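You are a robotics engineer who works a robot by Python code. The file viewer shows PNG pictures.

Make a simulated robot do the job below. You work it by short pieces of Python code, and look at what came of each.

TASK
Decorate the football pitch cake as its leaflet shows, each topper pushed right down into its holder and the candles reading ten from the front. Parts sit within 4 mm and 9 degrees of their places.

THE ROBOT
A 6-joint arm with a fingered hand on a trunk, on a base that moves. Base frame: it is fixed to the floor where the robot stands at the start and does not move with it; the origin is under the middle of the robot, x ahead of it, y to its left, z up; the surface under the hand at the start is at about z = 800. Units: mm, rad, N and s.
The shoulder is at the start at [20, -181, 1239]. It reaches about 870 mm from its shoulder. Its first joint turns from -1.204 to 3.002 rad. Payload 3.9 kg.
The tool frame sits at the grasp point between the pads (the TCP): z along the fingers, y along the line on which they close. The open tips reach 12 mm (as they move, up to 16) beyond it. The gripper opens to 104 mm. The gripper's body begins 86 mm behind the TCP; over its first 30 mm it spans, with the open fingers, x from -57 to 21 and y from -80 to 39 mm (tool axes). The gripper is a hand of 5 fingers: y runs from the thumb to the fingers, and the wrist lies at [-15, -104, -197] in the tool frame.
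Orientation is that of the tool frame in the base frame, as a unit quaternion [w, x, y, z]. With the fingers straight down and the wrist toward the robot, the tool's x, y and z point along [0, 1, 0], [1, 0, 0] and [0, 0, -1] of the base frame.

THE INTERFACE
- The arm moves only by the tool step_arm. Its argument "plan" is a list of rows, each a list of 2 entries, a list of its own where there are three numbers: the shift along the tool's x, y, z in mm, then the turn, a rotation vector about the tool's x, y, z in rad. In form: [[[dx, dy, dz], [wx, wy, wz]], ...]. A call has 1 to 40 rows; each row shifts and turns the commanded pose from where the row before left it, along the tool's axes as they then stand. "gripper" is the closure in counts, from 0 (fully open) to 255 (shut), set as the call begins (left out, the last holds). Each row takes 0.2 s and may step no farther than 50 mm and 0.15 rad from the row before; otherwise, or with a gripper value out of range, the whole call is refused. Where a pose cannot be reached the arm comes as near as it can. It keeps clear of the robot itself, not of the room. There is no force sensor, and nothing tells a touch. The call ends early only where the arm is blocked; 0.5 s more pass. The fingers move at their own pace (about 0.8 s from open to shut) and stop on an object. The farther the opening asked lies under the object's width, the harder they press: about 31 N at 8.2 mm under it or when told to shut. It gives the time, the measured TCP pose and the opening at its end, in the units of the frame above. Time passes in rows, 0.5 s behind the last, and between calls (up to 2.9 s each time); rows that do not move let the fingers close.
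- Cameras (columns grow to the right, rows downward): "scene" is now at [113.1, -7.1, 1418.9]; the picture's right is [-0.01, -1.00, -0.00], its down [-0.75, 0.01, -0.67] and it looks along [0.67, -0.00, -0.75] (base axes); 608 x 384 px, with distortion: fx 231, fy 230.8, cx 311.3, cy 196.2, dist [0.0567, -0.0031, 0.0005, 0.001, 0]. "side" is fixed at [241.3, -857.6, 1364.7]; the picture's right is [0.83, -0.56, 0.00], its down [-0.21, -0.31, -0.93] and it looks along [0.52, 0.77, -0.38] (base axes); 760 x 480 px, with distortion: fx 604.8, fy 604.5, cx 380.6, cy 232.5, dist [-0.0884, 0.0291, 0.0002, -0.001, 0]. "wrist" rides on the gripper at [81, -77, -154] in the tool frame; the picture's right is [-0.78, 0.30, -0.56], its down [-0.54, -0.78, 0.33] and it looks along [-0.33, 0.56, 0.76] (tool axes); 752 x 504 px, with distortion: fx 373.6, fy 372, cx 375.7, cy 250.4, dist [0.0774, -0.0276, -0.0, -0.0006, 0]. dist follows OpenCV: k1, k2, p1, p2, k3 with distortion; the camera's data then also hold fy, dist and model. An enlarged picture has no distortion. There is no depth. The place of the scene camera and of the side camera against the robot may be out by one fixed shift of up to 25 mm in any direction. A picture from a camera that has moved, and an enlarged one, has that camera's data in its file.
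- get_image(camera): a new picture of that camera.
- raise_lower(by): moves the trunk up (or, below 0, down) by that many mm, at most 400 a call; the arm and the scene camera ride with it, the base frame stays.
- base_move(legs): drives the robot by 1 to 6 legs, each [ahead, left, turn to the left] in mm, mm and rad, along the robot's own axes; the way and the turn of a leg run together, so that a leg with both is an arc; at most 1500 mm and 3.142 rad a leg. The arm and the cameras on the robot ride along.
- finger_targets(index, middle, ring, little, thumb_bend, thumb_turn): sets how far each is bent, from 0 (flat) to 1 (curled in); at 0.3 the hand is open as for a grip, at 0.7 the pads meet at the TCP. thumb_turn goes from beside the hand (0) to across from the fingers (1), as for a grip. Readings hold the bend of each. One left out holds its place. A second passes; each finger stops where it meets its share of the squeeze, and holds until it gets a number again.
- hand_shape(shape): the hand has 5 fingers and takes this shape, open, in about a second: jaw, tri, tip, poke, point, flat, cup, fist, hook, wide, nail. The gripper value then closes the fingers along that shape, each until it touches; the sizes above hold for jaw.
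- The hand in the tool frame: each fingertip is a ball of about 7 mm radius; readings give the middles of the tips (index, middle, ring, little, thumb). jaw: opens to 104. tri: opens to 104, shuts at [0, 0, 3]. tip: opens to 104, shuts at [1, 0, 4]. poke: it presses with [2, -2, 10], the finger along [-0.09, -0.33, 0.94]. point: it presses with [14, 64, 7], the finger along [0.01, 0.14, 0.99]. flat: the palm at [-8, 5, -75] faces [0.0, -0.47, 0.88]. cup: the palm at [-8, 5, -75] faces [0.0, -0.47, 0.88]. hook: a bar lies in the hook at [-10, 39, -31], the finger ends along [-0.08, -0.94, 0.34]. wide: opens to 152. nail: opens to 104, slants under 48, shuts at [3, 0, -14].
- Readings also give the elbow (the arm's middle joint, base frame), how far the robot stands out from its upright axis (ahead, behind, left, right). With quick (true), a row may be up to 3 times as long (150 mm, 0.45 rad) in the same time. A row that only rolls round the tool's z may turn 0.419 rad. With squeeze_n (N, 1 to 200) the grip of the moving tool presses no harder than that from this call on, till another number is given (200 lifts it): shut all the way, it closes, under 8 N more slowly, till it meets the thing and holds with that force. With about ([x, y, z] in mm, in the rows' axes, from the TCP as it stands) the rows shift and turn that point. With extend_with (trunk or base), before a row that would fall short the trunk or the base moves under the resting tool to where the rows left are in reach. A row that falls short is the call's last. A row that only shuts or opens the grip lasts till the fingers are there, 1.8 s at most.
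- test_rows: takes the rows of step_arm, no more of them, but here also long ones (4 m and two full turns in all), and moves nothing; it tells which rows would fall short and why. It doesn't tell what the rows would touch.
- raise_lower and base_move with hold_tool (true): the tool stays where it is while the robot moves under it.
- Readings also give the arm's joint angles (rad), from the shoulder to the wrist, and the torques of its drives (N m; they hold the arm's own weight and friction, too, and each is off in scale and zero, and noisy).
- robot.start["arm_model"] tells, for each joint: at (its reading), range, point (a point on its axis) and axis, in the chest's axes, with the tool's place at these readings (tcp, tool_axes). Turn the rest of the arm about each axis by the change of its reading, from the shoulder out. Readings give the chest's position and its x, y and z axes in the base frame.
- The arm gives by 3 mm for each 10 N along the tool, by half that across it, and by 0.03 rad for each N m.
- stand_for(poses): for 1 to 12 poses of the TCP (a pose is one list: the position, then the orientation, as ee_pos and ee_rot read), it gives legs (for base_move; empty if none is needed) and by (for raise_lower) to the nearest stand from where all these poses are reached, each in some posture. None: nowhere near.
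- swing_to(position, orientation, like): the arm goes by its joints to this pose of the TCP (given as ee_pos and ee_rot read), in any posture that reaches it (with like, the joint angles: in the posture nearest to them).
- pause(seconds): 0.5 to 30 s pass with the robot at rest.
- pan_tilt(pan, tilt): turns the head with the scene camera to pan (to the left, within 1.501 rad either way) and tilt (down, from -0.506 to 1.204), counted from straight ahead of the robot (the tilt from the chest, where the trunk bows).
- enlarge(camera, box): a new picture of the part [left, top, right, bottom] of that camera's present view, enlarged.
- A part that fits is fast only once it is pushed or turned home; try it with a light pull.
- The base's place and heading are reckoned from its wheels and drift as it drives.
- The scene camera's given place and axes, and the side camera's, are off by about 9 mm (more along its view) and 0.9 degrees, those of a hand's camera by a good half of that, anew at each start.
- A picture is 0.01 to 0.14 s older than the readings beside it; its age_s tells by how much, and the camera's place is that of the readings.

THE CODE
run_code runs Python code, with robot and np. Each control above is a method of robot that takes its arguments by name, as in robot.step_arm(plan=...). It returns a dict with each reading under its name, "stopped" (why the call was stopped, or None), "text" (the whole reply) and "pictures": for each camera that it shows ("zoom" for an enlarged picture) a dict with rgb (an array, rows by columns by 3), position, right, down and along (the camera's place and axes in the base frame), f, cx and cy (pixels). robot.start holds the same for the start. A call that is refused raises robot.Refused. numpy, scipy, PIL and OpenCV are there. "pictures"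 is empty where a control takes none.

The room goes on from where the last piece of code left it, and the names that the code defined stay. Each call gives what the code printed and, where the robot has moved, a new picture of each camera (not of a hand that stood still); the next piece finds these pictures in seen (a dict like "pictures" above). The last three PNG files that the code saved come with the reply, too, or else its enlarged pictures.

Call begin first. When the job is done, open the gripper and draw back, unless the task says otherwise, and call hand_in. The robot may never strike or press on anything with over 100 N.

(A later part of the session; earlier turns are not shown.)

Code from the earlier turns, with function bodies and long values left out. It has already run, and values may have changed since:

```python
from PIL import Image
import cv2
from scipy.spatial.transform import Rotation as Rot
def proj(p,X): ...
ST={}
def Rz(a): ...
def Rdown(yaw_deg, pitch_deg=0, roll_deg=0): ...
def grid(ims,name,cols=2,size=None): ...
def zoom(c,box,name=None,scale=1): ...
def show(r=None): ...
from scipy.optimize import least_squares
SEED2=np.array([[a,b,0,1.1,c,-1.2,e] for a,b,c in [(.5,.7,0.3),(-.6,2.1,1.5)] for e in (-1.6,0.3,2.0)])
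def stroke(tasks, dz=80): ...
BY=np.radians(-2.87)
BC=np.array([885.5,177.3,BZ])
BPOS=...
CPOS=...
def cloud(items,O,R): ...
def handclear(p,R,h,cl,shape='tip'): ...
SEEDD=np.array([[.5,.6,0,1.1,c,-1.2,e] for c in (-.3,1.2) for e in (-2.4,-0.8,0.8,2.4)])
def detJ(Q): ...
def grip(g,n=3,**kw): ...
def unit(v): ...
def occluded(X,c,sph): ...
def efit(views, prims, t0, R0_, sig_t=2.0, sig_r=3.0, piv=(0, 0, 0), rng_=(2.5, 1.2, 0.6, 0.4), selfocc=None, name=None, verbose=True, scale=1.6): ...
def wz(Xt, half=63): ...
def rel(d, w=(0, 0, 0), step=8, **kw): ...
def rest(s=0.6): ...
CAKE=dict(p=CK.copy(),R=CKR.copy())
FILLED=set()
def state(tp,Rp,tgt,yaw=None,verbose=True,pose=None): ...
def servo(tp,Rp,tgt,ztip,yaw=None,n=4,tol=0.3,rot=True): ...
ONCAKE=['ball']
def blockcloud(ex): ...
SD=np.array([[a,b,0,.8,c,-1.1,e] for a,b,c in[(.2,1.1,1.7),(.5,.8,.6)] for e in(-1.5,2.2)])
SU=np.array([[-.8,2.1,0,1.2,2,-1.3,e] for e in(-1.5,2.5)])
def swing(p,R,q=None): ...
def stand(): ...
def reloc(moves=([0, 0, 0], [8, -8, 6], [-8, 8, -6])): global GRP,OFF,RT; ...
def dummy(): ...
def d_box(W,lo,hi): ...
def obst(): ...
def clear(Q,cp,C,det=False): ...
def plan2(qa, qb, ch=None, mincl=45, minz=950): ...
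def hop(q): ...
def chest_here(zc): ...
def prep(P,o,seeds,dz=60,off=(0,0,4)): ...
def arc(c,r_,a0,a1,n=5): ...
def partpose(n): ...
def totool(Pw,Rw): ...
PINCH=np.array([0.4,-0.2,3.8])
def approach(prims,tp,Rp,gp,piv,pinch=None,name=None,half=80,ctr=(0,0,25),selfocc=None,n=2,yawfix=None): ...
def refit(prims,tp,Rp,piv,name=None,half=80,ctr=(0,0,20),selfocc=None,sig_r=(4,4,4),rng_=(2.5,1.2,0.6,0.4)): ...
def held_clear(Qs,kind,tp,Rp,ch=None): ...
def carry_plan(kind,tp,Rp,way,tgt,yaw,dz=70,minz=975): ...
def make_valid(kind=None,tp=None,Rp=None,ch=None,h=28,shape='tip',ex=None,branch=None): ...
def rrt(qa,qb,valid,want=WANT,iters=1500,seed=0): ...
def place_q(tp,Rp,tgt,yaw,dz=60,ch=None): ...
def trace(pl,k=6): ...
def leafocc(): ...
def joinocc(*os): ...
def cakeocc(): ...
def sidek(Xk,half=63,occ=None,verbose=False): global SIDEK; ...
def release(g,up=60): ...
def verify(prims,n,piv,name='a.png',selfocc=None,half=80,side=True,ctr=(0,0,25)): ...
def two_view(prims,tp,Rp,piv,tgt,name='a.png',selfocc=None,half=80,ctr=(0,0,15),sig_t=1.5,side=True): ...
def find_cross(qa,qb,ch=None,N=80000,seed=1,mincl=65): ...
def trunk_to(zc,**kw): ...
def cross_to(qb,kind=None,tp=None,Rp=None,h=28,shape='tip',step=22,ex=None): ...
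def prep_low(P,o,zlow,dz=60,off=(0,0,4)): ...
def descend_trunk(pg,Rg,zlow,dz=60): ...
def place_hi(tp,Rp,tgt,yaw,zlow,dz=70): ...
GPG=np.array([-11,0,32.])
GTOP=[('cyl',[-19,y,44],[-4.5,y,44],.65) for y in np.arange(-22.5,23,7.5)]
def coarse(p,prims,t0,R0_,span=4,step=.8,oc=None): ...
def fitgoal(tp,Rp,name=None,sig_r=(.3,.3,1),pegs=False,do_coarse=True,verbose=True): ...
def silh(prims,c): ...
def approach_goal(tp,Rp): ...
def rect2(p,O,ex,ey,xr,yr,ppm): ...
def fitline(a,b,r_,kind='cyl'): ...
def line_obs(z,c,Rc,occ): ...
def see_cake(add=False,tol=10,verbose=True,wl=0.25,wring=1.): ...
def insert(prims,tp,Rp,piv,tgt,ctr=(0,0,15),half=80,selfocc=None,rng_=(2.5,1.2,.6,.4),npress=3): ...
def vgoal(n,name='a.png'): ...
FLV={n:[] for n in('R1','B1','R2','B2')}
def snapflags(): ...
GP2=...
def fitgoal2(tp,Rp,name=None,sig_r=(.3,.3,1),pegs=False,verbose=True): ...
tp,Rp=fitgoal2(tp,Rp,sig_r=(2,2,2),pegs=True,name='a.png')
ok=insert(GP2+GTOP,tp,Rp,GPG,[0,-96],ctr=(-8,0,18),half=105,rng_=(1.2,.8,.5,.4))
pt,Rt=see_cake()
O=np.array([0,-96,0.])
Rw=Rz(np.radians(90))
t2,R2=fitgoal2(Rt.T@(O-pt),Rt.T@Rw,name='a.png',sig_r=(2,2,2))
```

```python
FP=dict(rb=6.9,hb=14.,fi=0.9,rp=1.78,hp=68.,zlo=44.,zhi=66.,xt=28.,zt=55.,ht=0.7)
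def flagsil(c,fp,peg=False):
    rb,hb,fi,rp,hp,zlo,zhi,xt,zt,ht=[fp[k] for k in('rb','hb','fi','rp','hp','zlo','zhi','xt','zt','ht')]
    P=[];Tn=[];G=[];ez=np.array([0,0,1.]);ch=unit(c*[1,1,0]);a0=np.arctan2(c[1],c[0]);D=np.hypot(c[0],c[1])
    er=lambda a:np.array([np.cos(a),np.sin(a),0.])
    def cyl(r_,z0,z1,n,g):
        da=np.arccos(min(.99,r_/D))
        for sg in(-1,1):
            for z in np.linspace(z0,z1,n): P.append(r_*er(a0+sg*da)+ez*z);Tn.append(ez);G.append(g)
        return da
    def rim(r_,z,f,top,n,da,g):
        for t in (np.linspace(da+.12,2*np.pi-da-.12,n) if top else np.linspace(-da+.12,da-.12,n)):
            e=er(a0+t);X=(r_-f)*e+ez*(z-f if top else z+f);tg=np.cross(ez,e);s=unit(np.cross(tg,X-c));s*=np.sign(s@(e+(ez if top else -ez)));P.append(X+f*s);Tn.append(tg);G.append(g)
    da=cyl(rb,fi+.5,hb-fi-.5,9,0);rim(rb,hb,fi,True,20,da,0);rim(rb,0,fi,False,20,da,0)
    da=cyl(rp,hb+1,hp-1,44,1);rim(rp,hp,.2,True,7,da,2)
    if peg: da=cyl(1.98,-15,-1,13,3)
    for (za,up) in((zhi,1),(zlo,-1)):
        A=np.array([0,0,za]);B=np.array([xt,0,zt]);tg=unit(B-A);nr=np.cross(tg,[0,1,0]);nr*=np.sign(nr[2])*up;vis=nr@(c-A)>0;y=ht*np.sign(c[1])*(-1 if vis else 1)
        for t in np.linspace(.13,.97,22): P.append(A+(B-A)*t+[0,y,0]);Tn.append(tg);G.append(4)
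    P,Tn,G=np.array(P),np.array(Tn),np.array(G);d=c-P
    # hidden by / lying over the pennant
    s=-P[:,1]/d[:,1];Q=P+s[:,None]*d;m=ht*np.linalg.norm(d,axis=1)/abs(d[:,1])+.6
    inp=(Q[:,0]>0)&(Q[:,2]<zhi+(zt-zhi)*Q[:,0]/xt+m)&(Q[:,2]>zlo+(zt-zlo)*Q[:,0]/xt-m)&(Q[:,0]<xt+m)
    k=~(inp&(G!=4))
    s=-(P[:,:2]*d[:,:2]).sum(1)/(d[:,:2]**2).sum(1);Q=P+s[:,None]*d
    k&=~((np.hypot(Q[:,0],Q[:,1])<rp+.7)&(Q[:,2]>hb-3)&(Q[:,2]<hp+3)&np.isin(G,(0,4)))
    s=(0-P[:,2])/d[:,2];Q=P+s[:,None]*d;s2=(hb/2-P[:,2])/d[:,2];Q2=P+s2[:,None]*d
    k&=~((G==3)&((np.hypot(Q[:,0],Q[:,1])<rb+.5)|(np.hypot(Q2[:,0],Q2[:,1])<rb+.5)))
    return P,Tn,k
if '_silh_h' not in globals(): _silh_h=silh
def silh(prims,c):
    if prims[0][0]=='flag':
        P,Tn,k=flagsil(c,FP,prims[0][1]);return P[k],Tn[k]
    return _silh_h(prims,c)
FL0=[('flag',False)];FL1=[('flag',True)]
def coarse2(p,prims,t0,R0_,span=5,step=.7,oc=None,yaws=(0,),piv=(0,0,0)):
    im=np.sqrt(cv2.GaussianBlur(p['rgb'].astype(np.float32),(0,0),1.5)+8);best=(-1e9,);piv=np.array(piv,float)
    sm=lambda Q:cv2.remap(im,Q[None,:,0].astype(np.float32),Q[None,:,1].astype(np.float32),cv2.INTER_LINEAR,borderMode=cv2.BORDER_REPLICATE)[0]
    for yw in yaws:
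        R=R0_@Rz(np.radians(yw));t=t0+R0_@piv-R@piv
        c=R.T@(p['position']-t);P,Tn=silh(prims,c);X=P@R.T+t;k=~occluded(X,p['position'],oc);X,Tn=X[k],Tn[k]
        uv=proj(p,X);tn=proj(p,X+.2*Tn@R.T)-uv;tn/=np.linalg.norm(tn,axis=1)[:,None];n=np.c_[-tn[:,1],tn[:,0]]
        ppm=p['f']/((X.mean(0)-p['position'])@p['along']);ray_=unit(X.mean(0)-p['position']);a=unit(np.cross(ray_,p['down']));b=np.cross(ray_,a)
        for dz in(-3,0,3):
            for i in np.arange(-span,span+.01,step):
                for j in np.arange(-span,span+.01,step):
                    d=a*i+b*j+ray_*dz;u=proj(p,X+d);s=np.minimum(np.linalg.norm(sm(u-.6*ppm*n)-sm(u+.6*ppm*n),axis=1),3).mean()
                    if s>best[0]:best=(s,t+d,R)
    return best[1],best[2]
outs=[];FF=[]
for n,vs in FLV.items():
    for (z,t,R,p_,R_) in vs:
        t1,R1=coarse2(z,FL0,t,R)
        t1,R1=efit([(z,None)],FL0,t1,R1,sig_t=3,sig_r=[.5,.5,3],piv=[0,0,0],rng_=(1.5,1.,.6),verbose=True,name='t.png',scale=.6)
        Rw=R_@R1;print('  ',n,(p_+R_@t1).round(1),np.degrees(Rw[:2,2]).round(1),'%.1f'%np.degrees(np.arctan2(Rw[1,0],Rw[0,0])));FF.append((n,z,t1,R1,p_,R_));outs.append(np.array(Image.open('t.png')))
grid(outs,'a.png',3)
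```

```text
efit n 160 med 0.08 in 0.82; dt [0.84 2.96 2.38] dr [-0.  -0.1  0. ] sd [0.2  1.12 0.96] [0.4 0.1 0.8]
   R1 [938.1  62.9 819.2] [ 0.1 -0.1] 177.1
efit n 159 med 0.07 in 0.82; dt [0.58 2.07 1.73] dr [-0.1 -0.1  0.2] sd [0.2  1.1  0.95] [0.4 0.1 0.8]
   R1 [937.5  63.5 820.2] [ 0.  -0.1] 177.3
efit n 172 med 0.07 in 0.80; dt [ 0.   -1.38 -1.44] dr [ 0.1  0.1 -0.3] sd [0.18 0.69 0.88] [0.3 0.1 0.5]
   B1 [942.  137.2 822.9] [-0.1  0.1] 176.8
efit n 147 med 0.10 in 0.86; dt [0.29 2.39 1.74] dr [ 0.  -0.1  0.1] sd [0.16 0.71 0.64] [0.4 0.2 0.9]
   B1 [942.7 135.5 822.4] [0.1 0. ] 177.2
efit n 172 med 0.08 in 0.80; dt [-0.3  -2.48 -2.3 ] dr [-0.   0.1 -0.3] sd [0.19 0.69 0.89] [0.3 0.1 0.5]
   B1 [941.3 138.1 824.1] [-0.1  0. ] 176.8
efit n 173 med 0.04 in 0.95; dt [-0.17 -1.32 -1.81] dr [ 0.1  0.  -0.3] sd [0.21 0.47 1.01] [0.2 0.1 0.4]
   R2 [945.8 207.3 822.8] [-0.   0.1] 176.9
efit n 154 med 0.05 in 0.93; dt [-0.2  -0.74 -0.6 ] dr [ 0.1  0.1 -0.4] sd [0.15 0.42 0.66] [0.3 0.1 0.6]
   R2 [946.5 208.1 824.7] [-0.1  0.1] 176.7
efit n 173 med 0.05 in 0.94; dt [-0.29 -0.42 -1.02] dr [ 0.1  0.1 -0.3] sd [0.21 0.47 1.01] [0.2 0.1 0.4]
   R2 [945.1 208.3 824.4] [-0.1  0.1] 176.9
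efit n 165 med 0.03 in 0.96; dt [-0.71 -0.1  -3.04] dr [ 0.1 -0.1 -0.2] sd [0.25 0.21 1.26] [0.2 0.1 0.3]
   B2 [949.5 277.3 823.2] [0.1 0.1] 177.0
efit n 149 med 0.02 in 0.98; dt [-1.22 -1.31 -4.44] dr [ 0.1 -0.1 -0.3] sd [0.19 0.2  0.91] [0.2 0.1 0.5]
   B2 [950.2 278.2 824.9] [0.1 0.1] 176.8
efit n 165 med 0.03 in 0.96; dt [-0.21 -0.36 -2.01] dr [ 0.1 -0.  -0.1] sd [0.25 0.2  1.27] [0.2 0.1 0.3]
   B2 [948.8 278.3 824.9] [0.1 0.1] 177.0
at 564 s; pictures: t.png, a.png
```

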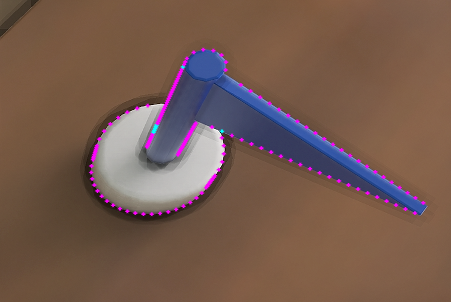

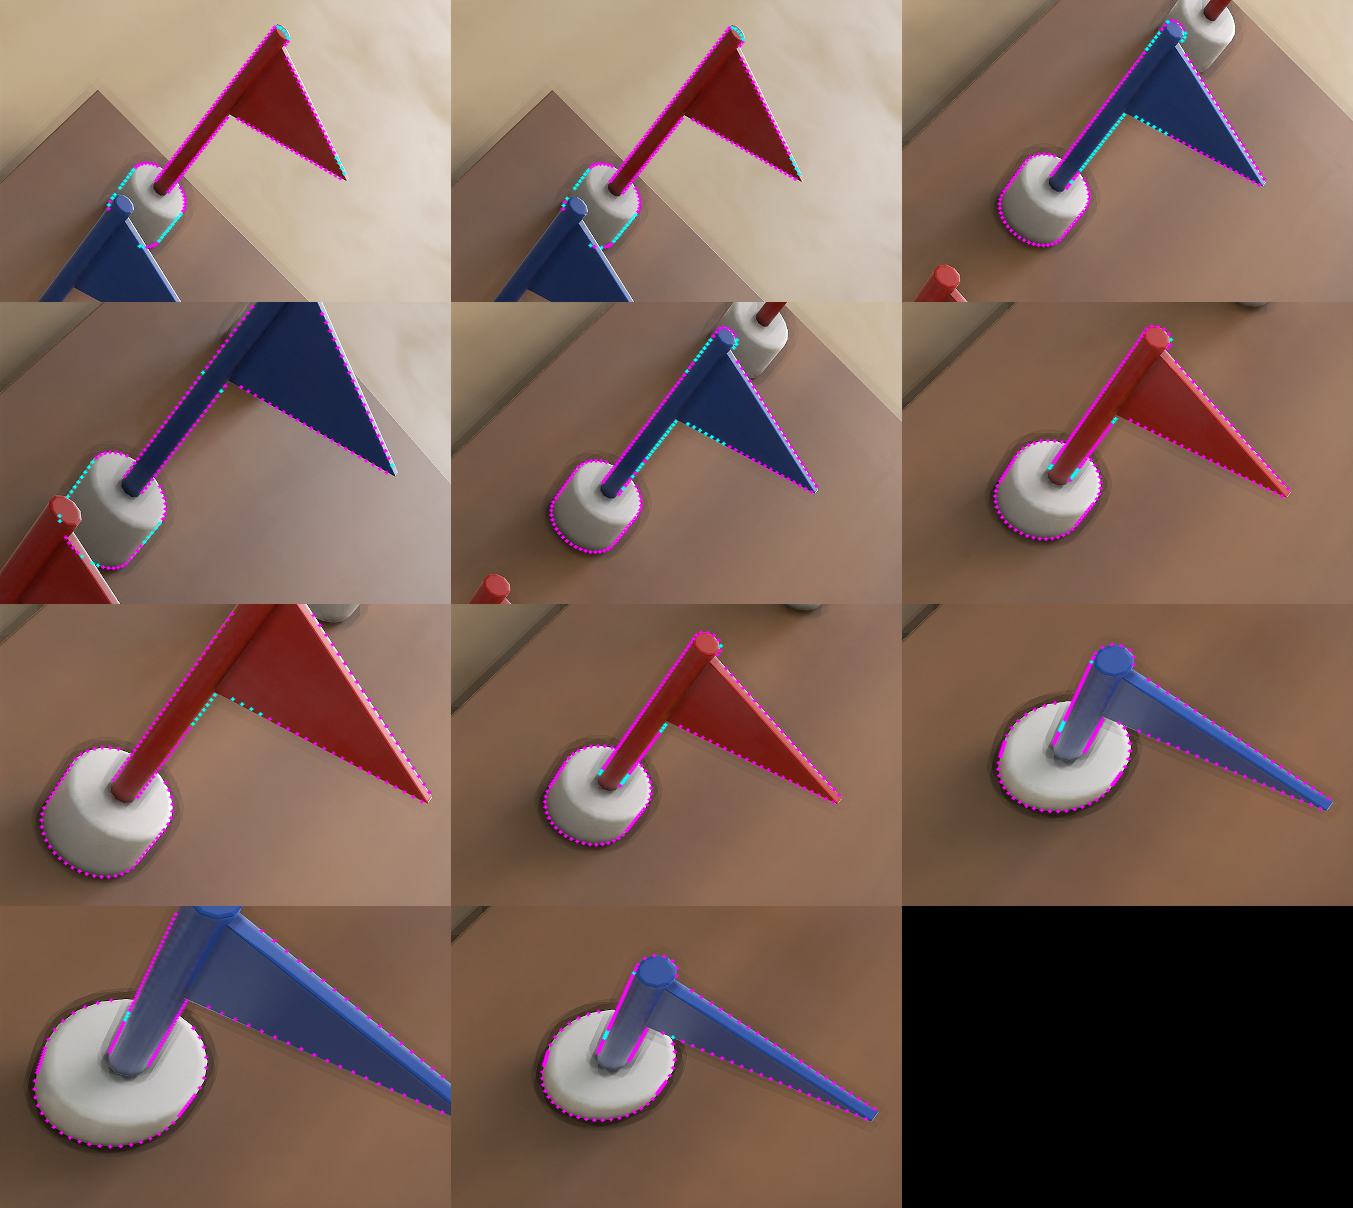

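```python
def edgeobs(p,X,Tn,rg):
    im=np.sqrt(cv2.GaussianBlur(p['rgb'].astype(np.float32),(0,0),0.8)+8)
    uv=proj(p,X);tn=proj(p,X+.2*Tn)-uv;tn/=np.linalg.norm(tn,axis=1)[:,None];n=np.c_[-tn[:,1],tn[:,0]]
    ppm=p['f']/((X.mean(0)-p['position'])@p['along']);h=max(2.5,rg*ppm);s=np.arange(-h,h+.01,.25);G=0
    sm=lambda Q:cv2.remap(im,Q[...,0].astype(np.float32),Q[...,1].astype(np.float32),cv2.INTER_LINEAR)
    for k_ in(-1.5,0,1.5):
        Q=uv[:,None]+s[None,:,None]*n[:,None]+k_*tn[:,None];G=G+sm(Q+.8*n[:,None])-sm(Q-.8*n[:,None])
    G=np.linalg.norm(G,axis=2)/3;j=(G*np.exp(-.5*(s/h)**2)).argmax(1);g=G[np.arange(len(j)),j];H,W=im.shape[:2]
    ok=(g>0.5)&(j>0)&(j<len(s)-1)&(uv[:,0]>h)&(uv[:,0]<W-h)&(uv[:,1]>h)&(uv[:,1]<H-h)
    return ok,n,uv+s[j,None]*n,ppm
keys=list(FP);names=['R1','B1','R2','B2']
x=np.r_[[FP[k] for k in keys],np.zeros(6*len(FF))];x0=x.copy()
def unp(x,i):
    n,z,t,R,p_,R_=FF[i];y=x[len(keys)+6*i:][:6];return t+y[:3],R@Rot.from_rotvec(y[3:]/100).as_matrix()
for rg in(.9,.6,.45):
    fp=dict(zip(keys,x));D=[]
    for i,(n,z,*_) in enumerate(FF):
        t,R=unp(x,i);P,Tn,k=flagsil(R.T@(z['position']-t),fp);ok,nn,uv,ppm=edgeobs(z,P@R.T+t,Tn@R.T,rg);D.append((ok&k,nn,uv,ppm))
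    def f(x):
        fp=dict(zip(keys,x));o=[];W=[];pr=[]
        for i,(n,z,_,_,p_,R_) in enumerate(FF):
            t,R=unp(x,i);P,Tn,k=flagsil(R.T@(z['position']-t),fp);ok,nn,uv,ppm=D[i];e=((proj(z,P@R.T+t)-uv)*nn).sum(1)[ok]/ppm
            o.append(np.sign(e)*np.sqrt(np.log1p((e*6)**2)));W.append(p_+R_@t);pr+=list(np.degrees((R_@R)[:2,2])/.3)
        W=np.array(W)
        for n in names:
            m=np.array([a[0]==n for a in FF]);pr+=list(((W[m]-W[m].mean(0))/.8).ravel())
        pr+=list((W[:,2]-824.3)/.8)
        return np.r_[np.concatenate(o),pr,(x[:len(keys)]-x0[:len(keys)])/3]
    s=least_squares(f,x,max_nfev=12);x=s.x;print({k:round(float(v),2) for k,v in zip(keys,x)},s.cost)
print(np.sqrt(np.diag(np.linalg.inv(s.jac.T@s.jac)))[:len(keys)].round(2))
for i,(n,z,_,_,p_,R_) in enumerate(FF):
    t,R=unp(x,i);print(n,(p_+R_@t).round(1),np.degrees(np.arctan2((R_@R)[1,0],(R_@R)[0,0])).round(1))
```

```text
{'rb': 6.96, 'hb': 14.31, 'fi': 1.53, 'rp': 1.68, 'hp': 67.84, 'zlo': 43.51, 'zhi': 65.87, 'xt': 29.36, 'zt': 47.79, 'ht': 0.7} 182.2093020359723
{'rb': 6.96, 'hb': 14.27, 'fi': 1.5, 'rp': 1.68, 'hp': 67.83, 'zlo': 43.48, 'zhi': 65.87, 'xt': 29.44, 'zt': 47.62, 'ht': 0.69} 136.18192258766595
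{'rb': 6.96, 'hb': 14.25, 'fi': 1.49, 'rp': 1.68, 'hp': 67.83, 'zlo': 43.47, 'zhi': 65.86, 'xt': 29.39, 'zt': 47.7, 'ht': 0.7} 127.25065168208381
[0.01 0.43 0.31 0.01 0.21 0.21 0.21 0.29 0.59 0.03]
R1 [938.2  67.  822.8] -164.0
R1 [937.5  67.3 823.4] -164.0
B1 [942.  138.6 824.5] -169.2
B1 [942.7 138.5 825.1] -163.2
B1 [941.3 139.1 825.2] -169.3
R2 [945.7 207.8 823.9] -174.5
R2 [946.5 208.7 825.5] -170.6
R2 [945.  208.4 824.5] -174.7
B2 [949.4 277.5 824. ] -179.9
B2 [950.2 278.2 824.8] -178.5
B2 [948.8 278.3 824.5] 180.0
at 564 s; pictures: none, as the robot has not moved
```

```python
x=x0.copy()
for rg in(.9,.6,.45):
    fp=dict(zip(keys,x));D=[]
    for i,(n,z,*_) in enumerate(FF):
        t,R=unp(x,i);P,Tn,k=flagsil(R.T@(z['position']-t),fp);ok,nn,uv,ppm=edgeobs(z,P@R.T+t,Tn@R.T,rg);D.append((ok&k,nn,uv,ppm))
    def f2(x):
        yw=[np.degrees(np.arctan2(-(FF[i][5]@unp(x,i)[1])[1,0],-(FF[i][5]@unp(x,i)[1])[0,0])) for i in range(len(FF))]
        return np.r_[f(x),(np.array(yw)+2.95)/.3]
    s=least_squares(f2,x,max_nfev=12);x=s.x;print({k:round(float(v),2) for k,v in zip(keys,x)},s.cost)
print(np.sqrt(np.diag(np.linalg.inv(s.jac.T@s.jac)))[:len(keys)].round(2))
for i,(n,z,_,_,p_,R_) in enumerate(FF):
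    t,R=unp(x,i);print(n,(p_+R_@t).round(1),np.degrees(np.arctan2((R_@R)[1,0],(R_@R)[0,0])).round(1))
fpA=dict(zip(keys,x))
z=zoom('side',[420,225,500,320]);grid([z['rgb']],'a.png',1)
```

```text
{'rb': 6.96, 'hb': 14.23, 'fi': 1.49, 'rp': 1.69, 'hp': 67.78, 'zlo': 43.56, 'zhi': 65.65, 'xt': 27.15, 'zt': 54.54, 'ht': 0.8} 199.11498497855624
{'rb': 6.97, 'hb': 14.21, 'fi': 1.48, 'rp': 1.68, 'hp': 67.79, 'zlo': 43.54, 'zhi': 65.65, 'xt': 27.18, 'zt': 54.53, 'ht': 0.8} 154.32398472200657
{'rb': 6.97, 'hb': 14.18, 'fi': 1.47, 'rp': 1.68, 'hp': 67.77, 'zlo': 43.53, 'zhi': 65.62, 'xt': 27.19, 'zt': 54.5, 'ht': 0.8} 139.67379597597164
[0.01 0.43 0.31 0.01 0.21 0.21 0.21 0.1  0.21 0.02]
R1 [938.2  66.6 822.5] 176.9
R1 [937.5  66.7 823.1] 177.0
B1 [942.  138.7 824.7] 177.1
B1 [942.7 137.5 824.2] 177.0
B1 [941.3 139.1 825.3] 177.1
R2 [945.7 208.1 824.4] 177.1
R2 [946.5 208.8 825.6] 177.0
R2 [945.  208.7 825. ] 177.1
B2 [949.4 277.4 823.9] 177.1
B2 [950.2 278.1 824.7] 177.0
B2 [948.8 278.2 824.3] 177.1
at 564 s; pictures: a.png
```

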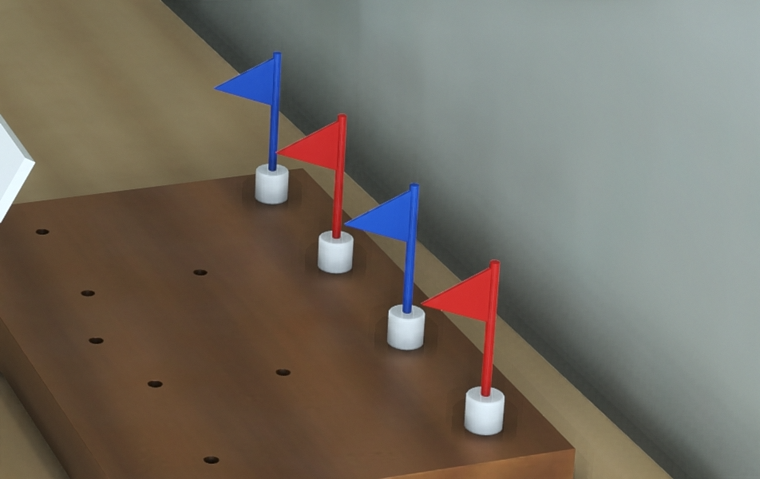

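```python
FP.update({k:float(v) for k,v in fpA.items()})
print(SD,SU)
GPF=np.array([8.,0,54.7])
def chest_at(z,head):
    cp,C=chest_here(z);s=stand();o=np.array([s[0],s[1],0]);Rr=Rz(np.radians(head-s[2]));return o+Rr@(cp-o),Rr@C
print(stand())
```

```text
[[ 0.2  1.1  0.   0.8  1.7 -1.1 -1.5]
 [ 0.2  1.1  0.   0.8  1.7 -1.1  2.2]
 [ 0.5  0.8  0.   0.8  0.6 -1.1 -1.5]
 [ 0.5  0.8  0.   0.8  0.6 -1.1  2.2]] [[-0.8  2.1  0.   1.2  2.  -1.3 -1.5]
 [-0.8  2.1  0.   1.2  2.  -1.3  2.5]]
(137, 254, np.float64(56.9), 1288)
at 564 s; pictures: none, as the robot has not moved
```

```python
import linecache,re
hits=[]
for k,v in linecache.cache.items():
    try: src=''.join(v[2])
    except Exception: continue
    for m in re.finditer(r'^def chest_at\(.*\n(?:[ \t].*\n)*',src,re.M): hits.append((k,m.group(0)))
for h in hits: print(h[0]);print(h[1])
```

```text
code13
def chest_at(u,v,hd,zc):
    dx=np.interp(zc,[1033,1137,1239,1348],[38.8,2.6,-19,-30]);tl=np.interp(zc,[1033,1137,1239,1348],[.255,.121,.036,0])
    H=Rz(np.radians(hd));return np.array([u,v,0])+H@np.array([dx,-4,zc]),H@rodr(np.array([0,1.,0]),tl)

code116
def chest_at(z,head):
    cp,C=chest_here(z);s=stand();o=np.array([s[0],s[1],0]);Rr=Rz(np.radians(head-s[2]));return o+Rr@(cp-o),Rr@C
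at 564 s; pictures: none, as the robot has not moved
```

```python
exec(hits[0][1])
def chest_head(z,head):
    cp,C=chest_here(z);s=stand();o=np.array([s[0],s[1],0]);Rr=Rz(np.radians(head-s[2]));return o+Rr@(cp-o),Rr@C
import time;t0=time.time()
def scan(P,psi,rolls,pitches,heads,zs,seeds,dz=50,top=3):
    global SEED2
    SEED2=seeds
    for hd in heads:
        ks=[(z,p_,r_) for z in zs for p_ in pitches for r_ in rolls]
        out=stroke([(P-Rdown(psi,p_,r_)@PINCH,Rdown(psi,p_,r_),*chest_head(z,hd)) for z,p_,r_ in ks],dz)
        for i in np.argsort(-out[0])[:top]:
            if out[0][i]>-900: print('  head',hd,ks[i],'score %.0f leaf %.0f wall %.0f smin %.0f jm %.2f'%tuple(o[i] for o in out[:5]),out[5][i].round(2))
for n in('B1','B2'):
    O,Rw=partpose(n);print(n);scan(O+Rw@GPF,87.1,(-30,-25,-20,-15,-10),(0,),(56.9,62,67,72),(1240,1290,1340),np.vstack([SD,SU]),top=2)
for n in('R1','R2'):
    O,Rw=partpose(n);print(n);scan(O+Rw@GPF,-92.9,(10,15,20,25,30),(0,),(50,56.9,62,67),(1100,1140,1190,1240),np.vstack([SD,SU]),top=2)
print(time.time()-t0)
```

```text
B1
  head 56.9 (1340, 0, -25) score 43 leaf 43 wall 57 smin 18 jm 0.59 [ 0.23  1.07  0.    0.63  1.79 -0.89 -1.83]
  head 56.9 (1290, 0, -25) score 41 leaf 43 wall 57 smin 17 jm 0.41 [-0.1   1.26  0.    0.93  2.04 -0.76 -1.66]
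  head 62 (1340, 0, -25) score 53 leaf 57 wall 57 smin 21 jm 0.36 [-0.04  1.17  0.    0.65  2.12 -0.81 -1.89]
  head 62 (1290, 0, -15) score 23 leaf 47 wall 49 smin 9 jm 0.48 [ 0.21  1.22  0.    0.51  1.9  -1.11 -1.74]
  head 67 (1340, 0, -25) score -3 leaf -3 wall 58 smin 0 jm 0.02 [ 0.04  1.04  0.    0.06 -0.76  1.03  0.7 ]
B2
  head 56.9 (1340, 0, -25) score 17 leaf 17 wall 54 smin 30 jm 0.70 [ 0.46  0.85  0.    0.74  1.3  -0.85 -1.51]
  head 56.9 (1290, 0, -15) score 13 leaf 13 wall 45 smin 18 jm 0.58 [ 0.67  0.9   0.    0.62  1.25 -1.12 -1.45]
  head 62 (1340, 0, -20) score 32 leaf 32 wall 49 smin 19 jm 0.59 [ 0.43  0.95  0.    0.63  1.46 -0.91 -1.54]
  head 62 (1340, 0, -25) score 23 leaf 23 wall 54 smin 34 jm 0.82 [ 0.22  0.98  0.    0.85  1.49 -0.76 -1.44]
  head 67 (1340, 0, -20) score 43 leaf 43 wall 49 smin 25 jm 0.70 [ 0.15  1.08  0.    0.74  1.71 -0.81 -1.5 ]
  head 67 (1340, 0, -25) score 42 leaf 42 wall 54 smin 32 jm 0.86 [-0.04  1.11  0.    0.91  1.75 -0.63 -1.44]
  head 72 (1340, 0, -20) score 54 leaf 63 wall 49 smin 22 jm 0.42 [-0.12  1.19  0.    0.76  2.03 -0.7  -1.56]
  head 72 (1340, 0, -25) score 37 leaf 54 wall 54 smin 16 jm 0.07 [-0.31  1.24  0.    0.91  2.16 -0.51 -1.58]
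R1
  head 50 (1190, 0, 15) score 40 leaf 41 wall 15 smin 40 jm 0.14 [-1.01  2.16  0.    1.23  1.7  -1.04  2.7 ]
  head 50 (1140, 0, 15) score 34 leaf 34 wall 15 smin 43 jm 0.32 [-0.71  2.04  0.    1.34  1.53 -1.23  2.68]
  head 56.9 (1190, 0, 15) score 36 leaf 36 wall 15 smin 17 jm 0.29 [-0.74  1.82  0.    1.3   1.39 -1.24  2.72]
  head 56.9 (1190, 0, 10) score 24 leaf 53 wall -1 smin 27 jm 0.28 [-0.87  1.93  0.    1.19  1.62 -1.18  2.57]
  head 62 (1240, 0, 10) score 7 leaf 59 wall -1 smin 15 jm 0.01 [-1.14  1.91  0.    1.1   1.75 -1.03  2.58]
R2
  head 50 (1140, 0, 15) score 37 leaf 41 wall 12 smin 44 jm 0.08 [-1.02  2.48  0.    1.13  2.04 -1.15  2.65]
  head 50 (1100, 0, 15) score 36 leaf 36 wall 12 smin 49 jm 0.14 [-0.8   2.43  0.    1.25  1.94 -1.22  2.68]
  head 56.9 (1140, 0, 15) score 37 leaf 43 wall 12 smin 45 jm 0.26 [-0.87  2.24  0.    1.25  1.82 -1.21  2.74]
  head 56.9 (1190, 0, 20) score 35 leaf 37 wall 28 smin 44 jm 0.07 [-1.08  2.29  0.    1.24  1.81 -1.06  2.9 ]
  head 62 (1140, 0, 15) score 37 leaf 38 wall 12 smin 40 jm 0.22 [-0.7   2.02  0.    1.32  1.62 -1.33  2.78]
  head 62 (1190, 0, 15) score 37 leaf 49 wall 12 smin 39 jm 0.13 [-1.02  2.15  0.    1.2   1.81 -1.13  2.78]
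  head 67 (1190, 0, 15) score 37 leaf 45 wall 12 smin 26 jm 0.18 [-0.84  1.92  0.    1.26  1.59 -1.25  2.82]
  head 67 (1190, 0, 20) score 25 leaf 28 wall 28 smin 17 jm 0.05 [-0.74  1.84  0.    1.35  1.4  -1.31  2.95]
1.4856019020080566
at 564 s; pictures: none, as the robot has not moved
```

```python
def scan2(n,psis,rolls,pitches,hd,zs,seeds,sgn,dz=50,top=2):
    global SEED2
    SEED2=seeds;O,Rw=partpose(n)
    for psi in psis:
        P=O+Rz(np.radians(psi+sgn*90))@GPF
        ks=[(z,p_,r_) for z in zs for p_ in pitches for r_ in rolls]
        out=stroke([(P-Rdown(psi,p_,r_)@PINCH,Rdown(psi,p_,r_),*chest_head(z,hd)) for z,p_,r_ in ks],dz)
        sc=np.minimum(out[0],out[2]+10)
        for i in np.argsort(-sc)[:top]:
            if out[0][i]>-900: print('  head',hd,'psi',psi,ks[i],'score %.0f leaf %.0f wall %.0f smin %.0f jm %.2f'%tuple(o[i] for o in out[:5]),out[5][i].round(2),'det %d'%np.sign(detJ(out[5][i][None])[0]))
for n in('R1','R2'):
    print(n)
    for hd in(56.9,65): scan2(n,(-85,-75,-65,-55,-45),(-10,-5,0,5,10,15,20,25),(0,),hd,(1140,1190,1240,1290,1340),np.vstack([SD,SU]),-1,top=1)
for n in('B1','B2'):
    print(n)
    for hd in(56.9,65): scan2(n,(45,60,75,87,100,115,130),(-30,-25,-20,-15,-10,-5,0),(0,),hd,(1190,1240,1290,1340),np.vstack([SD,SU]),1,top=1)
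```

```text
R1
  head 56.9 psi -85 (1240, 0, 15) score 35 leaf 35 wall 27 smin 26 jm 0.10 [-1.06  1.92  0.    1.27  1.45 -0.96  2.73] det 1
  head 56.9 psi -75 (1240, 0, 10) score 37 leaf 37 wall 28 smin 18 jm 0.15 [-1.    1.87  0.    1.27  1.38 -0.94  2.53] det 1
  head 56.9 psi -65 (1240, 0, 5) score 29 leaf 39 wall 31 smin 12 jm 0.18 [-0.97  1.84  0.    1.26  1.35 -0.91  2.32] det 1
  head 56.9 psi -55 (1190, 0, -10) score 40 leaf 52 wall 15 smin 24 jm 0.32 [-0.83  1.88  0.    1.18  1.48 -1.1   1.84] det 1
  head 56.9 psi -45 (1240, 0, -5) score 21 leaf 42 wall 47 smin 9 jm 0.19 [-0.97  1.82  0.    1.24  1.3  -0.85  1.94] det 1
  head 65 psi -85 (1340, 0, 10) score -8 leaf -8 wall 11 smin 23 jm 0.55 [ 0.19  0.95  0.    0.62  0.33 -1.31  2.12] det -1
  head 65 psi -75 (1340, 0, 5) score -4 leaf -4 wall 13 smin 24 jm 0.61 [ 0.15  0.97  0.    0.65  0.37 -1.28  1.93] det -1
  head 65 psi -65 (1340, 0, 0) score -1 leaf -1 wall 18 smin 23 jm 0.61 [ 0.14  0.98  0.    0.65  0.39 -1.23  1.73] det -1
  head 65 psi -55 (1340, 0, -5) score -1 leaf -1 wall 26 smin 23 jm 0.60 [ 0.14  0.98  0.    0.63  0.38 -1.19  1.54] det -1
  head 65 psi -45 (1340, 0, -5) score -1 leaf -1 wall 47 smin 21 jm 0.71 [-0.09  1.04  0.    0.83  0.5  -1.11  1.52] det -1
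R2
  head 56.9 psi -85 (1190, 0, 15) score 37 leaf 37 wall 24 smin 43 jm 0.11 [-1.04  2.26  0.    1.26  1.77 -1.03  2.74] det 1
  head 56.9 psi -75 (1190, 0, 10) score 38 leaf 38 wall 25 smin 42 jm 0.15 [-1.    2.21  0.    1.28  1.7  -1.    2.55] det 1
  head 56.9 psi -65 (1190, 0, 5) score 39 leaf 39 wall 28 smin 42 jm 0.17 [-0.98  2.18  0.    1.28  1.66 -0.97  2.36] det 1
  head 56.9 psi -55 (1190, 0, 0) score 41 leaf 41 wall 35 smin 41 jm 0.18 [-0.97  2.17  0.    1.28  1.63 -0.95  2.17] det 1
  head 56.9 psi -45 (1140, 0, -10) score 43 leaf 43 wall 36 smin 42 jm 0.37 [-0.79  2.15  0.    1.27  1.62 -1.09  1.84] det 1
  head 65 psi -85 (1190, 0, 15) score 33 leaf 33 wall 24 smin 26 jm 0.22 [-0.77  1.89  0.    1.35  1.44 -1.23  2.78] det 1
  head 65 psi -75 (1190, 0, 10) score 33 leaf 33 wall 25 smin 17 jm 0.43 [-0.69  1.81  0.    1.36  1.35 -1.24  2.57] det 1
  head 65 psi -65 (1240, 0, 5) score 33 leaf 42 wall 28 smin 33 jm 0.07 [-1.09  1.99  0.    1.24  1.58 -0.93  2.42] det 1
  head 65 psi -55 (1240, 0, 0) score 40 leaf 44 wall 35 smin 31 jm 0.08 [-1.07  1.98  0.    1.24  1.54 -0.9   2.23] det 1
  head 65 psi -45 (1190, 0, -10) score 47 leaf 47 wall 36 smin 27 jm 0.36 [-0.79  1.89  0.    1.26  1.44 -1.12  1.89] det 1
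B1
  head 56.9 psi 45 (1340, 0, -5) score 31 leaf 31 wall 31 smin 28 jm 0.75 [ 0.18  1.03  0.    0.78  1.36 -0.74 -0.65] det -1
  head 56.9 psi 60 (1340, 0, -10) score 38 leaf 38 wall 37 smin 21 jm 0.65 [ 0.26  1.03  0.    0.68  1.49 -0.83 -1.09] det -1
  head 56.9 psi 75 (1340, 0, -20) score 39 leaf 39 wall 49 smin 28 jm 0.75 [ 0.12  1.08  0.    0.78  1.68 -0.77 -1.42] det -1
  head 56.9 psi 87 (1340, 0, -25) score 42 leaf 42 wall 57 smin 19 jm 0.60 [ 0.22  1.07  0.    0.63  1.79 -0.89 -1.83] det -1
  head 56.9 psi 100 (1290, 0, -30) score 34 leaf 34 wall 65 smin 22 jm 0.50 [ 0.08  1.21  0.    0.73  2.06 -0.98 -2.05] det -1
  head 56.9 psi 115 (1190, 0, -30) score 10 leaf 10 wall 68 smin 9 jm 0.38 [ 0.18  1.38  0.    0.69  2.16 -1.32 -2.19] det -1
  head 65 psi 45 (1340, 0, 0) score 43 leaf 61 wall 26 smin 17 jm 0.56 [-0.06  1.18  0.    0.64  1.88 -0.72 -0.85] det -1
  head 65 psi 60 (1340, 0, -10) score 43 leaf 64 wall 37 smin 17 jm 0.32 [-0.21  1.22  0.    0.75  2.01 -0.65 -1.14] det -1
  head 65 psi 75 (1340, 0, -15) score 37 leaf 61 wall 45 smin 15 jm 0.35 [-0.03  1.19  0.    0.57  2.05 -0.84 -1.59] det -1
  head 65 psi 87 (1290, 0, -15) score 25 leaf 58 wall 49 smin 10 jm 0.17 [ 0.01  1.27  0.    0.51  2.12 -1.07 -1.78] det -1
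B2
  head 56.9 psi 45 (1190, 0, -10) score 34 leaf 34 wall 30 smin 16 jm 0.40 [-0.75  1.92  0.    1.39  1.43 -0.22  0.52] det 1
  head 56.9 psi 60 (1190, 0, -20) score 20 leaf 20 wall 41 smin 21 jm 0.48 [-0.67  1.82  0.    1.45  1.16 -0.21  0.37] det 1
  head 56.9 psi 75 (1340, 0, -15) score 25 leaf 31 wall 42 smin 10 jm 0.45 [ 0.68  0.81  0.    0.49  1.15 -0.9  -1.34] det -1
  head 56.9 psi 87 (1340, 0, -25) score 17 leaf 17 wall 54 smin 30 jm 0.70 [ 0.46  0.85  0.    0.74  1.3  -0.85 -1.51] det -1
  head 56.9 psi 100 (1340, 0, -30) score 12 leaf 33 wall 62 smin 5 jm 0.40 [ 0.65  0.86  0.    0.44  1.45 -0.97 -2.03] det -1
  head 56.9 psi 115 (1240, 0, -30) score -13 leaf -13 wall 65 smin 24 jm 0.71 [ 0.58  1.03  0.    0.74  1.57 -1.27 -1.98] det -1
  head 65 psi 45 (1340, 0, 0) score 24 leaf 24 wall 23 smin 27 jm 0.71 [ 0.28  0.98  0.    0.75  1.23 -0.76 -0.46] det -1
  head 65 psi 60 (1340, 0, -5) score 33 leaf 33 wall 30 smin 19 jm 0.60 [ 0.38  0.98  0.    0.63  1.34 -0.84 -0.89] det -1
  head 65 psi 75 (1340, 0, -15) score 32 leaf 32 wall 42 smin 28 jm 0.75 [ 0.22  1.02  0.    0.78  1.46 -0.79 -1.15] det -1
  head 65 psi 87 (1340, 0, -20) score 36 leaf 36 wall 49 smin 24 jm 0.67 [ 0.26  1.03  0.    0.71  1.6  -0.85 -1.5 ] det -1
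  head 65 psi 100 (1290, 0, -30) score 39 leaf 39 wall 62 smin 19 jm 0.44 [-0.1   1.25  0.    0.99  2.04 -0.7  -1.75] det -1
  head 65 psi 115 (1240, 0, -30) score 24 leaf 24 wall 65 smin 16 jm 0.47 [ 0.09  1.29  0.    0.82  2.1  -1.07 -2.03] det -1
at 564 s; pictures: none, as the robot has not moved
```

```python
for n,rolls in(('BL',(0,5,10,15)),('FL',(0,5,10,15)),('BR',(-25,-20)),('FR',(-25,-20))):
    k,x_,y_,a=CPOS[n];P=CAKE['p']+CAKE['R']@(np.array([x_,y_,0])+Rz(np.radians(a))@GPF);print(n)
    for r_ in rolls:
        scan(P,0.,(r_,),(0,),(56.9,62,68),(1140,1190,1240,1290,1340),SEEDD,dz=70,top=1)
```

```text
BL
  head 62 (1140, 0, 0) score 51 leaf 90 wall 65 smin 20 jm 0.27 [ 1.43 -0.01  0.    0.34 -0.58 -1.36  1.14]
  head 68 (1140, 0, 0) score 90 leaf 90 wall 65 smin 48 jm 0.42 [ 1.29  0.1   0.    0.63 -0.53 -1.5   1.06]
  head 56.9 (1140, 0, 5) score 46 leaf 85 wall 81 smin 18 jm 0.25 [ 1.44 -0.09  0.    0.31 -0.57 -1.28  1.18]
  head 62 (1140, 0, 5) score 85 leaf 85 wall 81 smin 45 jm 0.40 [ 1.31 -0.    0.    0.59 -0.53 -1.41  1.1 ]
  head 68 (1140, 0, 5) score 85 leaf 85 wall 81 smin 62 jm 0.41 [ 1.21  0.12  0.    0.8  -0.47 -1.51  1.06]
  head 56.9 (1140, 0, 10) score 79 leaf 79 wall 97 smin 45 jm 0.31 [ 1.31 -0.09  0.    0.57 -0.53 -1.33  1.14]
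  head 62 (1140, 0, 10) score 79 leaf 79 wall 97 smin 61 jm 0.41 [ 1.23  0.01  0.    0.76 -0.48 -1.42  1.1 ]
  head 68 (1140, 0, 10) score 79 leaf 79 wall 97 smin 74 jm 0.40 [ 1.14  0.14  0.    0.93 -0.42 -1.5   1.08]
  head 56.9 (1140, 0, 15) score 73 leaf 73 wall 113 smin 61 jm 0.32 [ 1.23 -0.08  0.    0.74 -0.48 -1.33  1.14]
  head 62 (1140, 0, 15) score 73 leaf 73 wall 113 smin 74 jm 0.42 [ 1.16  0.02  0.    0.89 -0.44 -1.41  1.11]
  head 68 (1140, 0, 15) score 73 leaf 73 wall 113 smin 84 jm 0.41 [ 1.08  0.15  0.    1.04 -0.37 -1.49  1.11]
FL
  head 56.9 (1240, 0, 0) score 39 leaf 120 wall 66 smin 44 jm 0.08 [ 1.06 -0.31  0.    0.53 -0.78 -1.4   1.32]
  head 62 (1290, 0, 0) score 85 leaf 120 wall 66 smin 43 jm 0.17 [ 0.98 -0.22  0.    0.5  -0.76 -1.33  1.39]
  head 68 (1340, 0, 0) score 91 leaf 120 wall 66 smin 38 jm 0.28 [ 0.91 -0.11  0.    0.46 -0.72 -1.25  1.47]
  head 56.9 (1290, 0, 5) score 45 leaf 119 wall 81 smin 43 jm 0.09 [ 0.97 -0.29  0.    0.5  -0.79 -1.24  1.42]
  head 62 (1290, 0, 5) score 85 leaf 119 wall 81 smin 60 jm 0.17 [ 0.89 -0.22  0.    0.68 -0.74 -1.31  1.37]
  head 68 (1340, 0, 5) score 106 leaf 119 wall 81 smin 57 jm 0.28 [ 0.81 -0.11  0.    0.65 -0.7  -1.24  1.45]
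  head 56.9 (1340, 0, 10) score 54 leaf 119 wall 97 smin 32 jm 0.11 [ 0.93 -0.27  0.    0.37 -0.82 -1.04  1.57]
  head 62 (1340, 0, 10) score 93 leaf 119 wall 97 smin 53 jm 0.19 [ 0.82 -0.2   0.    0.59 -0.75 -1.13  1.5 ]
  head 68 (1240, 0, 10) score 119 leaf 119 wall 97 smin 95 jm 0.27 [ 0.78 -0.12  0.    1.1  -0.65 -1.48  1.25]
  head 56.9 (1340, 0, 15) score 55 leaf 118 wall 113 smin 51 jm 0.11 [ 0.82 -0.26  0.    0.56 -0.8  -1.02  1.54]
  head 62 (1340, 0, 15) score 94 leaf 118 wall 113 smin 66 jm 0.19 [ 0.74 -0.19  0.    0.73 -0.74 -1.09  1.49]
  head 68 (1240, 0, 15) score 118 leaf 118 wall 113 smin 101 jm 0.28 [ 0.72 -0.12  0.    1.19 -0.62 -1.44  1.28]
BR
  head 56.9 (1240, 0, -25) score 82 leaf 82 wall 209 smin 72 jm 0.26 [ 0.88  0.01  0.    0.86 -0.75 -1.63  0.76]
  head 62 (1240, 0, -25) score 82 leaf 82 wall 209 smin 81 jm 0.20 [ 0.81  0.11  0.    0.99 -0.69 -1.69  0.75]
  head 68 (1290, 0, -25) score 82 leaf 82 wall 209 smin 79 jm 0.21 [ 0.68  0.22  0.    0.99 -0.59 -1.65  0.85]
  head 56.9 (1240, 0, -20) score 87 leaf 87 wall 220 smin 82 jm 0.26 [ 0.83  0.02  0.    0.98 -0.69 -1.63  0.77]
  head 62 (1240, 0, -20) score 87 leaf 87 wall 220 smin 89 jm 0.19 [ 0.77  0.13  0.    1.09 -0.62 -1.69  0.77]
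  head 68 (1290, 0, -20) score 87 leaf 87 wall 220 smin 87 jm 0.21 [ 0.63  0.24  0.    1.1  -0.52 -1.65  0.88]
FR
  head 56.9 (1340, 0, -25) score 77 leaf 119 wall 210 smin 86 jm 0.15 [ 0.54 -0.23  0.    1.03 -0.95 -1.62  0.94]
  head 62 (1340, 0, -25) score 98 leaf 119 wall 210 smin 94 jm 0.20 [ 0.5  -0.15  0.    1.13 -0.89 -1.68  0.93]
  head 68 (1340, 0, -25) score 59 leaf 119 wall 210 smin 102 jm 0.12 [ 0.43 -0.04  0.    1.24 -0.8  -1.75  0.94]
  head 56.9 (1340, 0, -20) score 78 leaf 119 wall 221 smin 94 jm 0.16 [ 0.49 -0.23  0.    1.14 -0.92 -1.59  0.94]
  head 62 (1340, 0, -20) score 109 leaf 119 wall 221 smin 101 jm 0.22 [ 0.45 -0.14  0.    1.23 -0.85 -1.65  0.94]
  head 68 (1340, 0, -20) score 69 leaf 119 wall 221 smin 108 jm 0.14 [ 0.39 -0.04  0.    1.33 -0.76 -1.72  0.97]
at 564 s; pictures: none, as the robot has not moved
```

```python
trunk_to(1340)
for g in (255,235,215,184):
    grip(g,6,squeeze_n=7);rest();print(g,ST['r']['opening'],np.array(ST['r']['fingertips'])[[0,1,4]].tolist())
    if g==255: z=wz(np.array([0,0,4.]),63);im=z['rgb'].copy();ft=np.array(ST['r']['fingertips'])
for u in proj(z,ft[[0,4]]): cv2.circle(im,(int(u[0]),int(u[1])),3,(255,0,0),-1)
grid([im],'a.png',1)
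```

```text
t 565.5 p [ 678.6  548.1 1001.7] ypr [ 0.1 -0.4 -8.6] open 76.6 q [ 0.59 -0.08  0.    1.38 -0.68 -1.68  0.8 ] cz 1337.3
255 0.0 [[1.9, 3.4, 3.9], [-8.6, -1.8, -58.8], [0.2, -6.8, 3.1]]
235 8.3 [[0.9, 11.7, 5.1], [-9.2, -2.8, -47.3], [-0.3, -12.2, 2.5]]
215 16.1 [[1.3, 14.9, 3.7], [-9.2, -2.8, -47.3], [0.1, -15.2, 2.7]]
184 28.1 [[0.2, 21.2, 4.3], [-9.2, -2.8, -47.3], [0.1, -22.9, 2.9]]
at 578 s; pictures: scene, wrist, side, a.png
```

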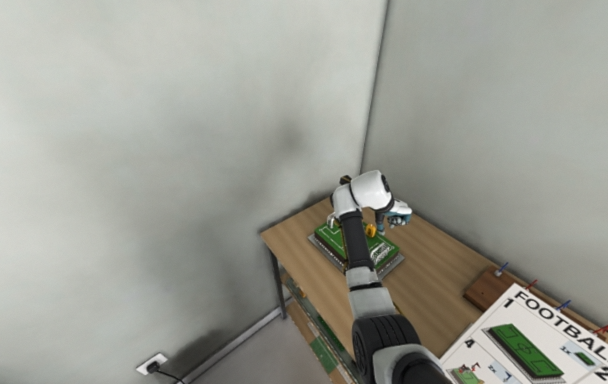

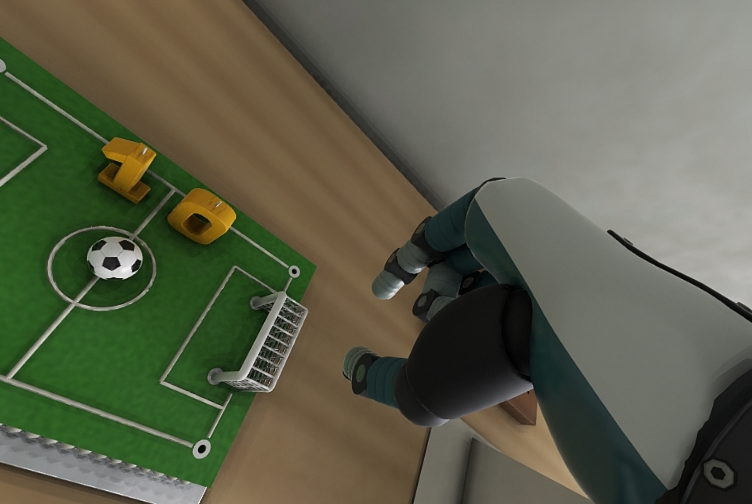

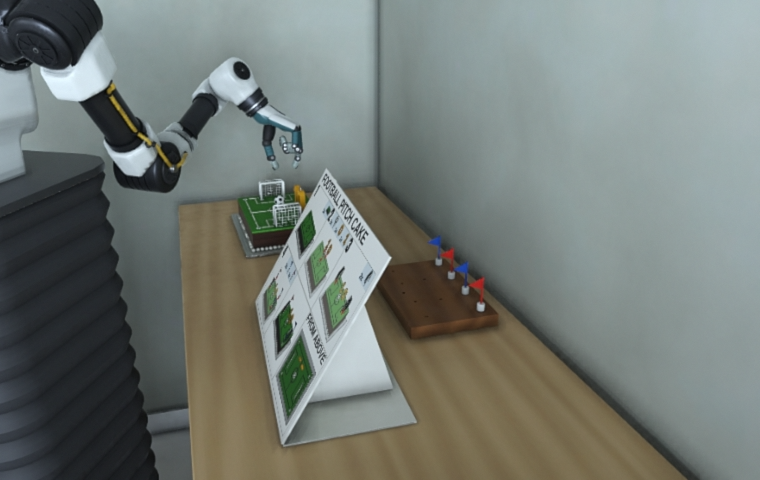

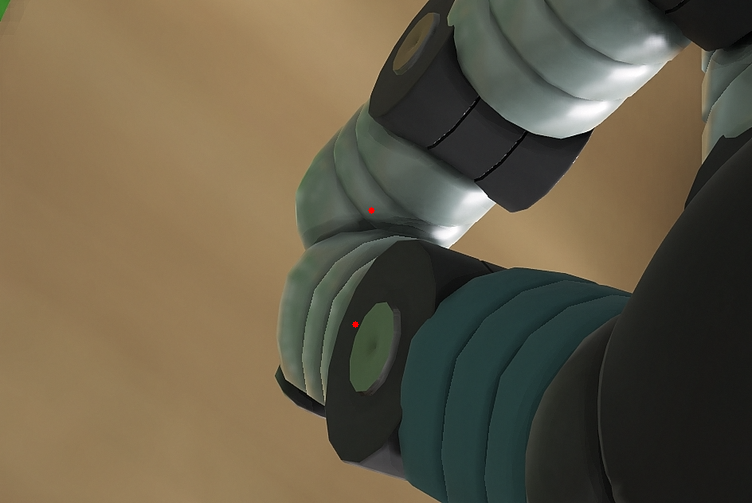

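```python
GPF=np.array([9.,0,54.7]);PINF=np.array([0.7,-0.2,3.6])
for n,zs in(('R2',(1140,1165,1190,1215)),('R1',(1190,1215,1240,1265))):
    print(n);scan2(n,(-85,-80,-75,-70,-65,-60),(6,8,10,12,14,16,18),(0,),56.9,zs,SU,-1,top=2)
```

```text
R2
  head 56.9 psi -85 (1190, 0, 16) score 35 leaf 35 wall 28 smin 45 jm 0.15 [-1.    2.23  0.    1.31  1.7  -1.04  2.79] det 1
  head 56.9 psi -85 (1190, 0, 14) score 40 leaf 40 wall 22 smin 43 jm 0.12 [-1.03  2.25  0.    1.26  1.77 -1.04  2.72] det 1
  head 56.9 psi -80 (1190, 0, 12) score 39 leaf 39 wall 23 smin 43 jm 0.15 [-1.    2.22  0.    1.29  1.72 -1.03  2.65] det 1
  head 56.9 psi -80 (1165, 0, 12) score 35 leaf 35 wall 23 smin 46 jm 0.30 [-0.86  2.16  0.    1.35  1.64 -1.11  2.65] det 1
  head 56.9 psi -75 (1190, 0, 10) score 37 leaf 37 wall 25 smin 43 jm 0.18 [-0.97  2.19  0.    1.31  1.67 -1.01  2.57] det 1
  head 56.9 psi -75 (1165, 0, 10) score 35 leaf 35 wall 25 smin 46 jm 0.32 [-0.83  2.13  0.    1.36  1.59 -1.1   2.56] det 1
  head 56.9 psi -70 (1190, 0, 8) score 36 leaf 36 wall 28 smin 43 jm 0.20 [-0.95  2.16  0.    1.32  1.62 -1.    2.49] det 1
  head 56.9 psi -70 (1165, 0, 8) score 34 leaf 34 wall 28 smin 45 jm 0.35 [-0.8   2.11  0.    1.38  1.55 -1.09  2.48] det 1
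  head 56.9 psi -65 (1190, 0, 6) score 36 leaf 36 wall 32 smin 43 jm 0.22 [-0.93  2.14  0.    1.33  1.58 -0.99  2.41] det 1
  head 56.9 psi -65 (1215, 0, 6) score 36 leaf 37 wall 32 smin 40 jm 0.07 [-1.08  2.2   0.    1.27  1.67 -0.9   2.42] det 1
  head 56.9 psi -60 (1215, 0, 6) score 33 leaf 33 wall 41 smin 42 jm 0.12 [-1.03  2.15  0.    1.32  1.55 -0.88  2.41] det 1
  head 56.9 psi -60 (1190, 0, 6) score 31 leaf 31 wall 41 smin 45 jm 0.27 [-0.88  2.09  0.    1.38  1.47 -0.98  2.39] det 1
R1
  head 56.9 psi -85 (1240, 0, 14) score 38 leaf 38 wall 25 smin 24 jm 0.11 [-1.04  1.91  0.    1.27  1.45 -0.97  2.71] det 1
  head 56.9 psi -85 (1240, 0, 16) score 31 leaf 31 wall 32 smin 18 jm 0.15 [-1.    1.88  0.    1.31  1.36 -0.99  2.77] det 1
  head 56.9 psi -80 (1240, 0, 12) score 37 leaf 37 wall 27 smin 17 jm 0.16 [-1.    1.87  0.    1.29  1.39 -0.97  2.62] det 1
  head 56.9 psi -80 (1240, 0, 10) score 43 leaf 43 wall 20 smin 24 jm 0.11 [-1.04  1.92  0.    1.25  1.49 -0.95  2.56] det 1
  head 56.9 psi -75 (1240, 0, 8) score 42 leaf 42 wall 23 smin 19 jm 0.14 [-1.01  1.88  0.    1.26  1.44 -0.95  2.48] det 1
  head 56.9 psi -75 (1265, 0, 14) score 27 leaf 27 wall 41 smin 13 jm 0.06 [-1.1   1.87  0.    1.3   1.28 -0.84  2.7 ] det 1
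  head 56.9 psi -70 (1240, 0, 6) score 36 leaf 42 wall 26 smin 14 jm 0.17 [-0.98  1.86  0.    1.26  1.39 -0.94  2.39] det 1
  head 56.9 psi -70 (1265, 0, 10) score 24 leaf 33 wall 38 smin 16 jm 0.05 [-1.1   1.88  0.    1.27  1.33 -0.82  2.55] det 1
  head 56.9 psi -65 (1265, 0, 8) score 16 leaf 34 wall 41 smin 6 jm 0.07 [-1.08  1.85  0.    1.28  1.3  -0.8   2.46] det 1
  head 56.9 psi -65 (1265, 0, 6) score 13 leaf 39 wall 35 smin 20 jm 0.03 [-1.12  1.9   0.    1.24  1.39 -0.79  2.4 ] det 1
at 578 s; pictures: none, as the robot has not moved
```

```python
N='R2';o=(-80,0,13);ZL=1190
O,Rw=partpose(N);Pg=O+Rz(np.radians(o[0]-90))@GPF
pg,Rg,qhi=prep_low(Pg,o,ZL,off=PINF)
print('hand clear',[round(handclear(pg+[0,0,s],Rg,22,blockcloud(N)),1) for s in(0,20,40)], handclear(pg,Rg,22,cloud([BPOS[N]],BC,Rz(BY))))
ok=cross_to(qhi,h=22);print(ok);show()
```

```text
(-80, 0, 13) score 35 leaf 35 wall 27 smin 44 jm 0.17 [-0.98  2.2   0.    1.31  1.68 -1.03  2.69]
[[1190.0, 0.0, 64.3, 26.8, 126.7, 47.3, 0.4], [1219.5, 0.0, 75.6, 26.8, 156.2, 46.8, 0.3], [1248.9, 0.0, 92.4, 26.8, 185.6, 46.2, 0.3], [1278.4, 0.0, 112.7, 26.8, 215.1, 45.8, 0.2], [1307.8, 0.0, 135.6, 26.8, 244.6, 45.3, 0.2], [1337.3, 0.0, 160.1, 26.8, 274.0, 44.8, 0.2]]
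hand clear [np.float64(22.8), np.float64(30.6), np.float64(43.1)] 10.751480051978
55515 16185 811
path n 24 min leaf/wall/hand/smin/jm/down [45.31 98.21 69.54 31.11  0.17  0.97] ends [184.5 251.6  75.  111.1   0.3   1. ] [69.4 98.2 70.  31.1  0.2  1. ]
path n 17 min leaf/wall/hand/smin/jm/down [129.01  22.39  70.    23.84   0.2    0.95] ends [123.5  62.   70.   20.4   0.5   0.9] [157.5  23.4  70.   44.8   0.2   1. ]
t 586.1 p [ 926.2   61.8 1097.4] ypr [-44.6  13.9 -13.8] open 28.1 q [-0.44  1.63  0.    1.44  0.83 -1.54  1.8 ] cz 1340.7
path n 18 min leaf/wall/hand/smin/jm/down [129.19  20.86  70.    24.02   0.2    0.95] ends [123.3  61.4  70.   20.5   0.5   0.9] [158.1  21.6  70.   44.8   0.2   1. ]
True
t 590.1 p [ 941.4  200.2 1083.8] ypr [-79.5  -0.   12.8] open 28.1 q [-0.95  2.23  0.    1.29  1.71 -1.13  2.59] cz 1339.8
at 590 s; pictures: scene, wrist, side
```

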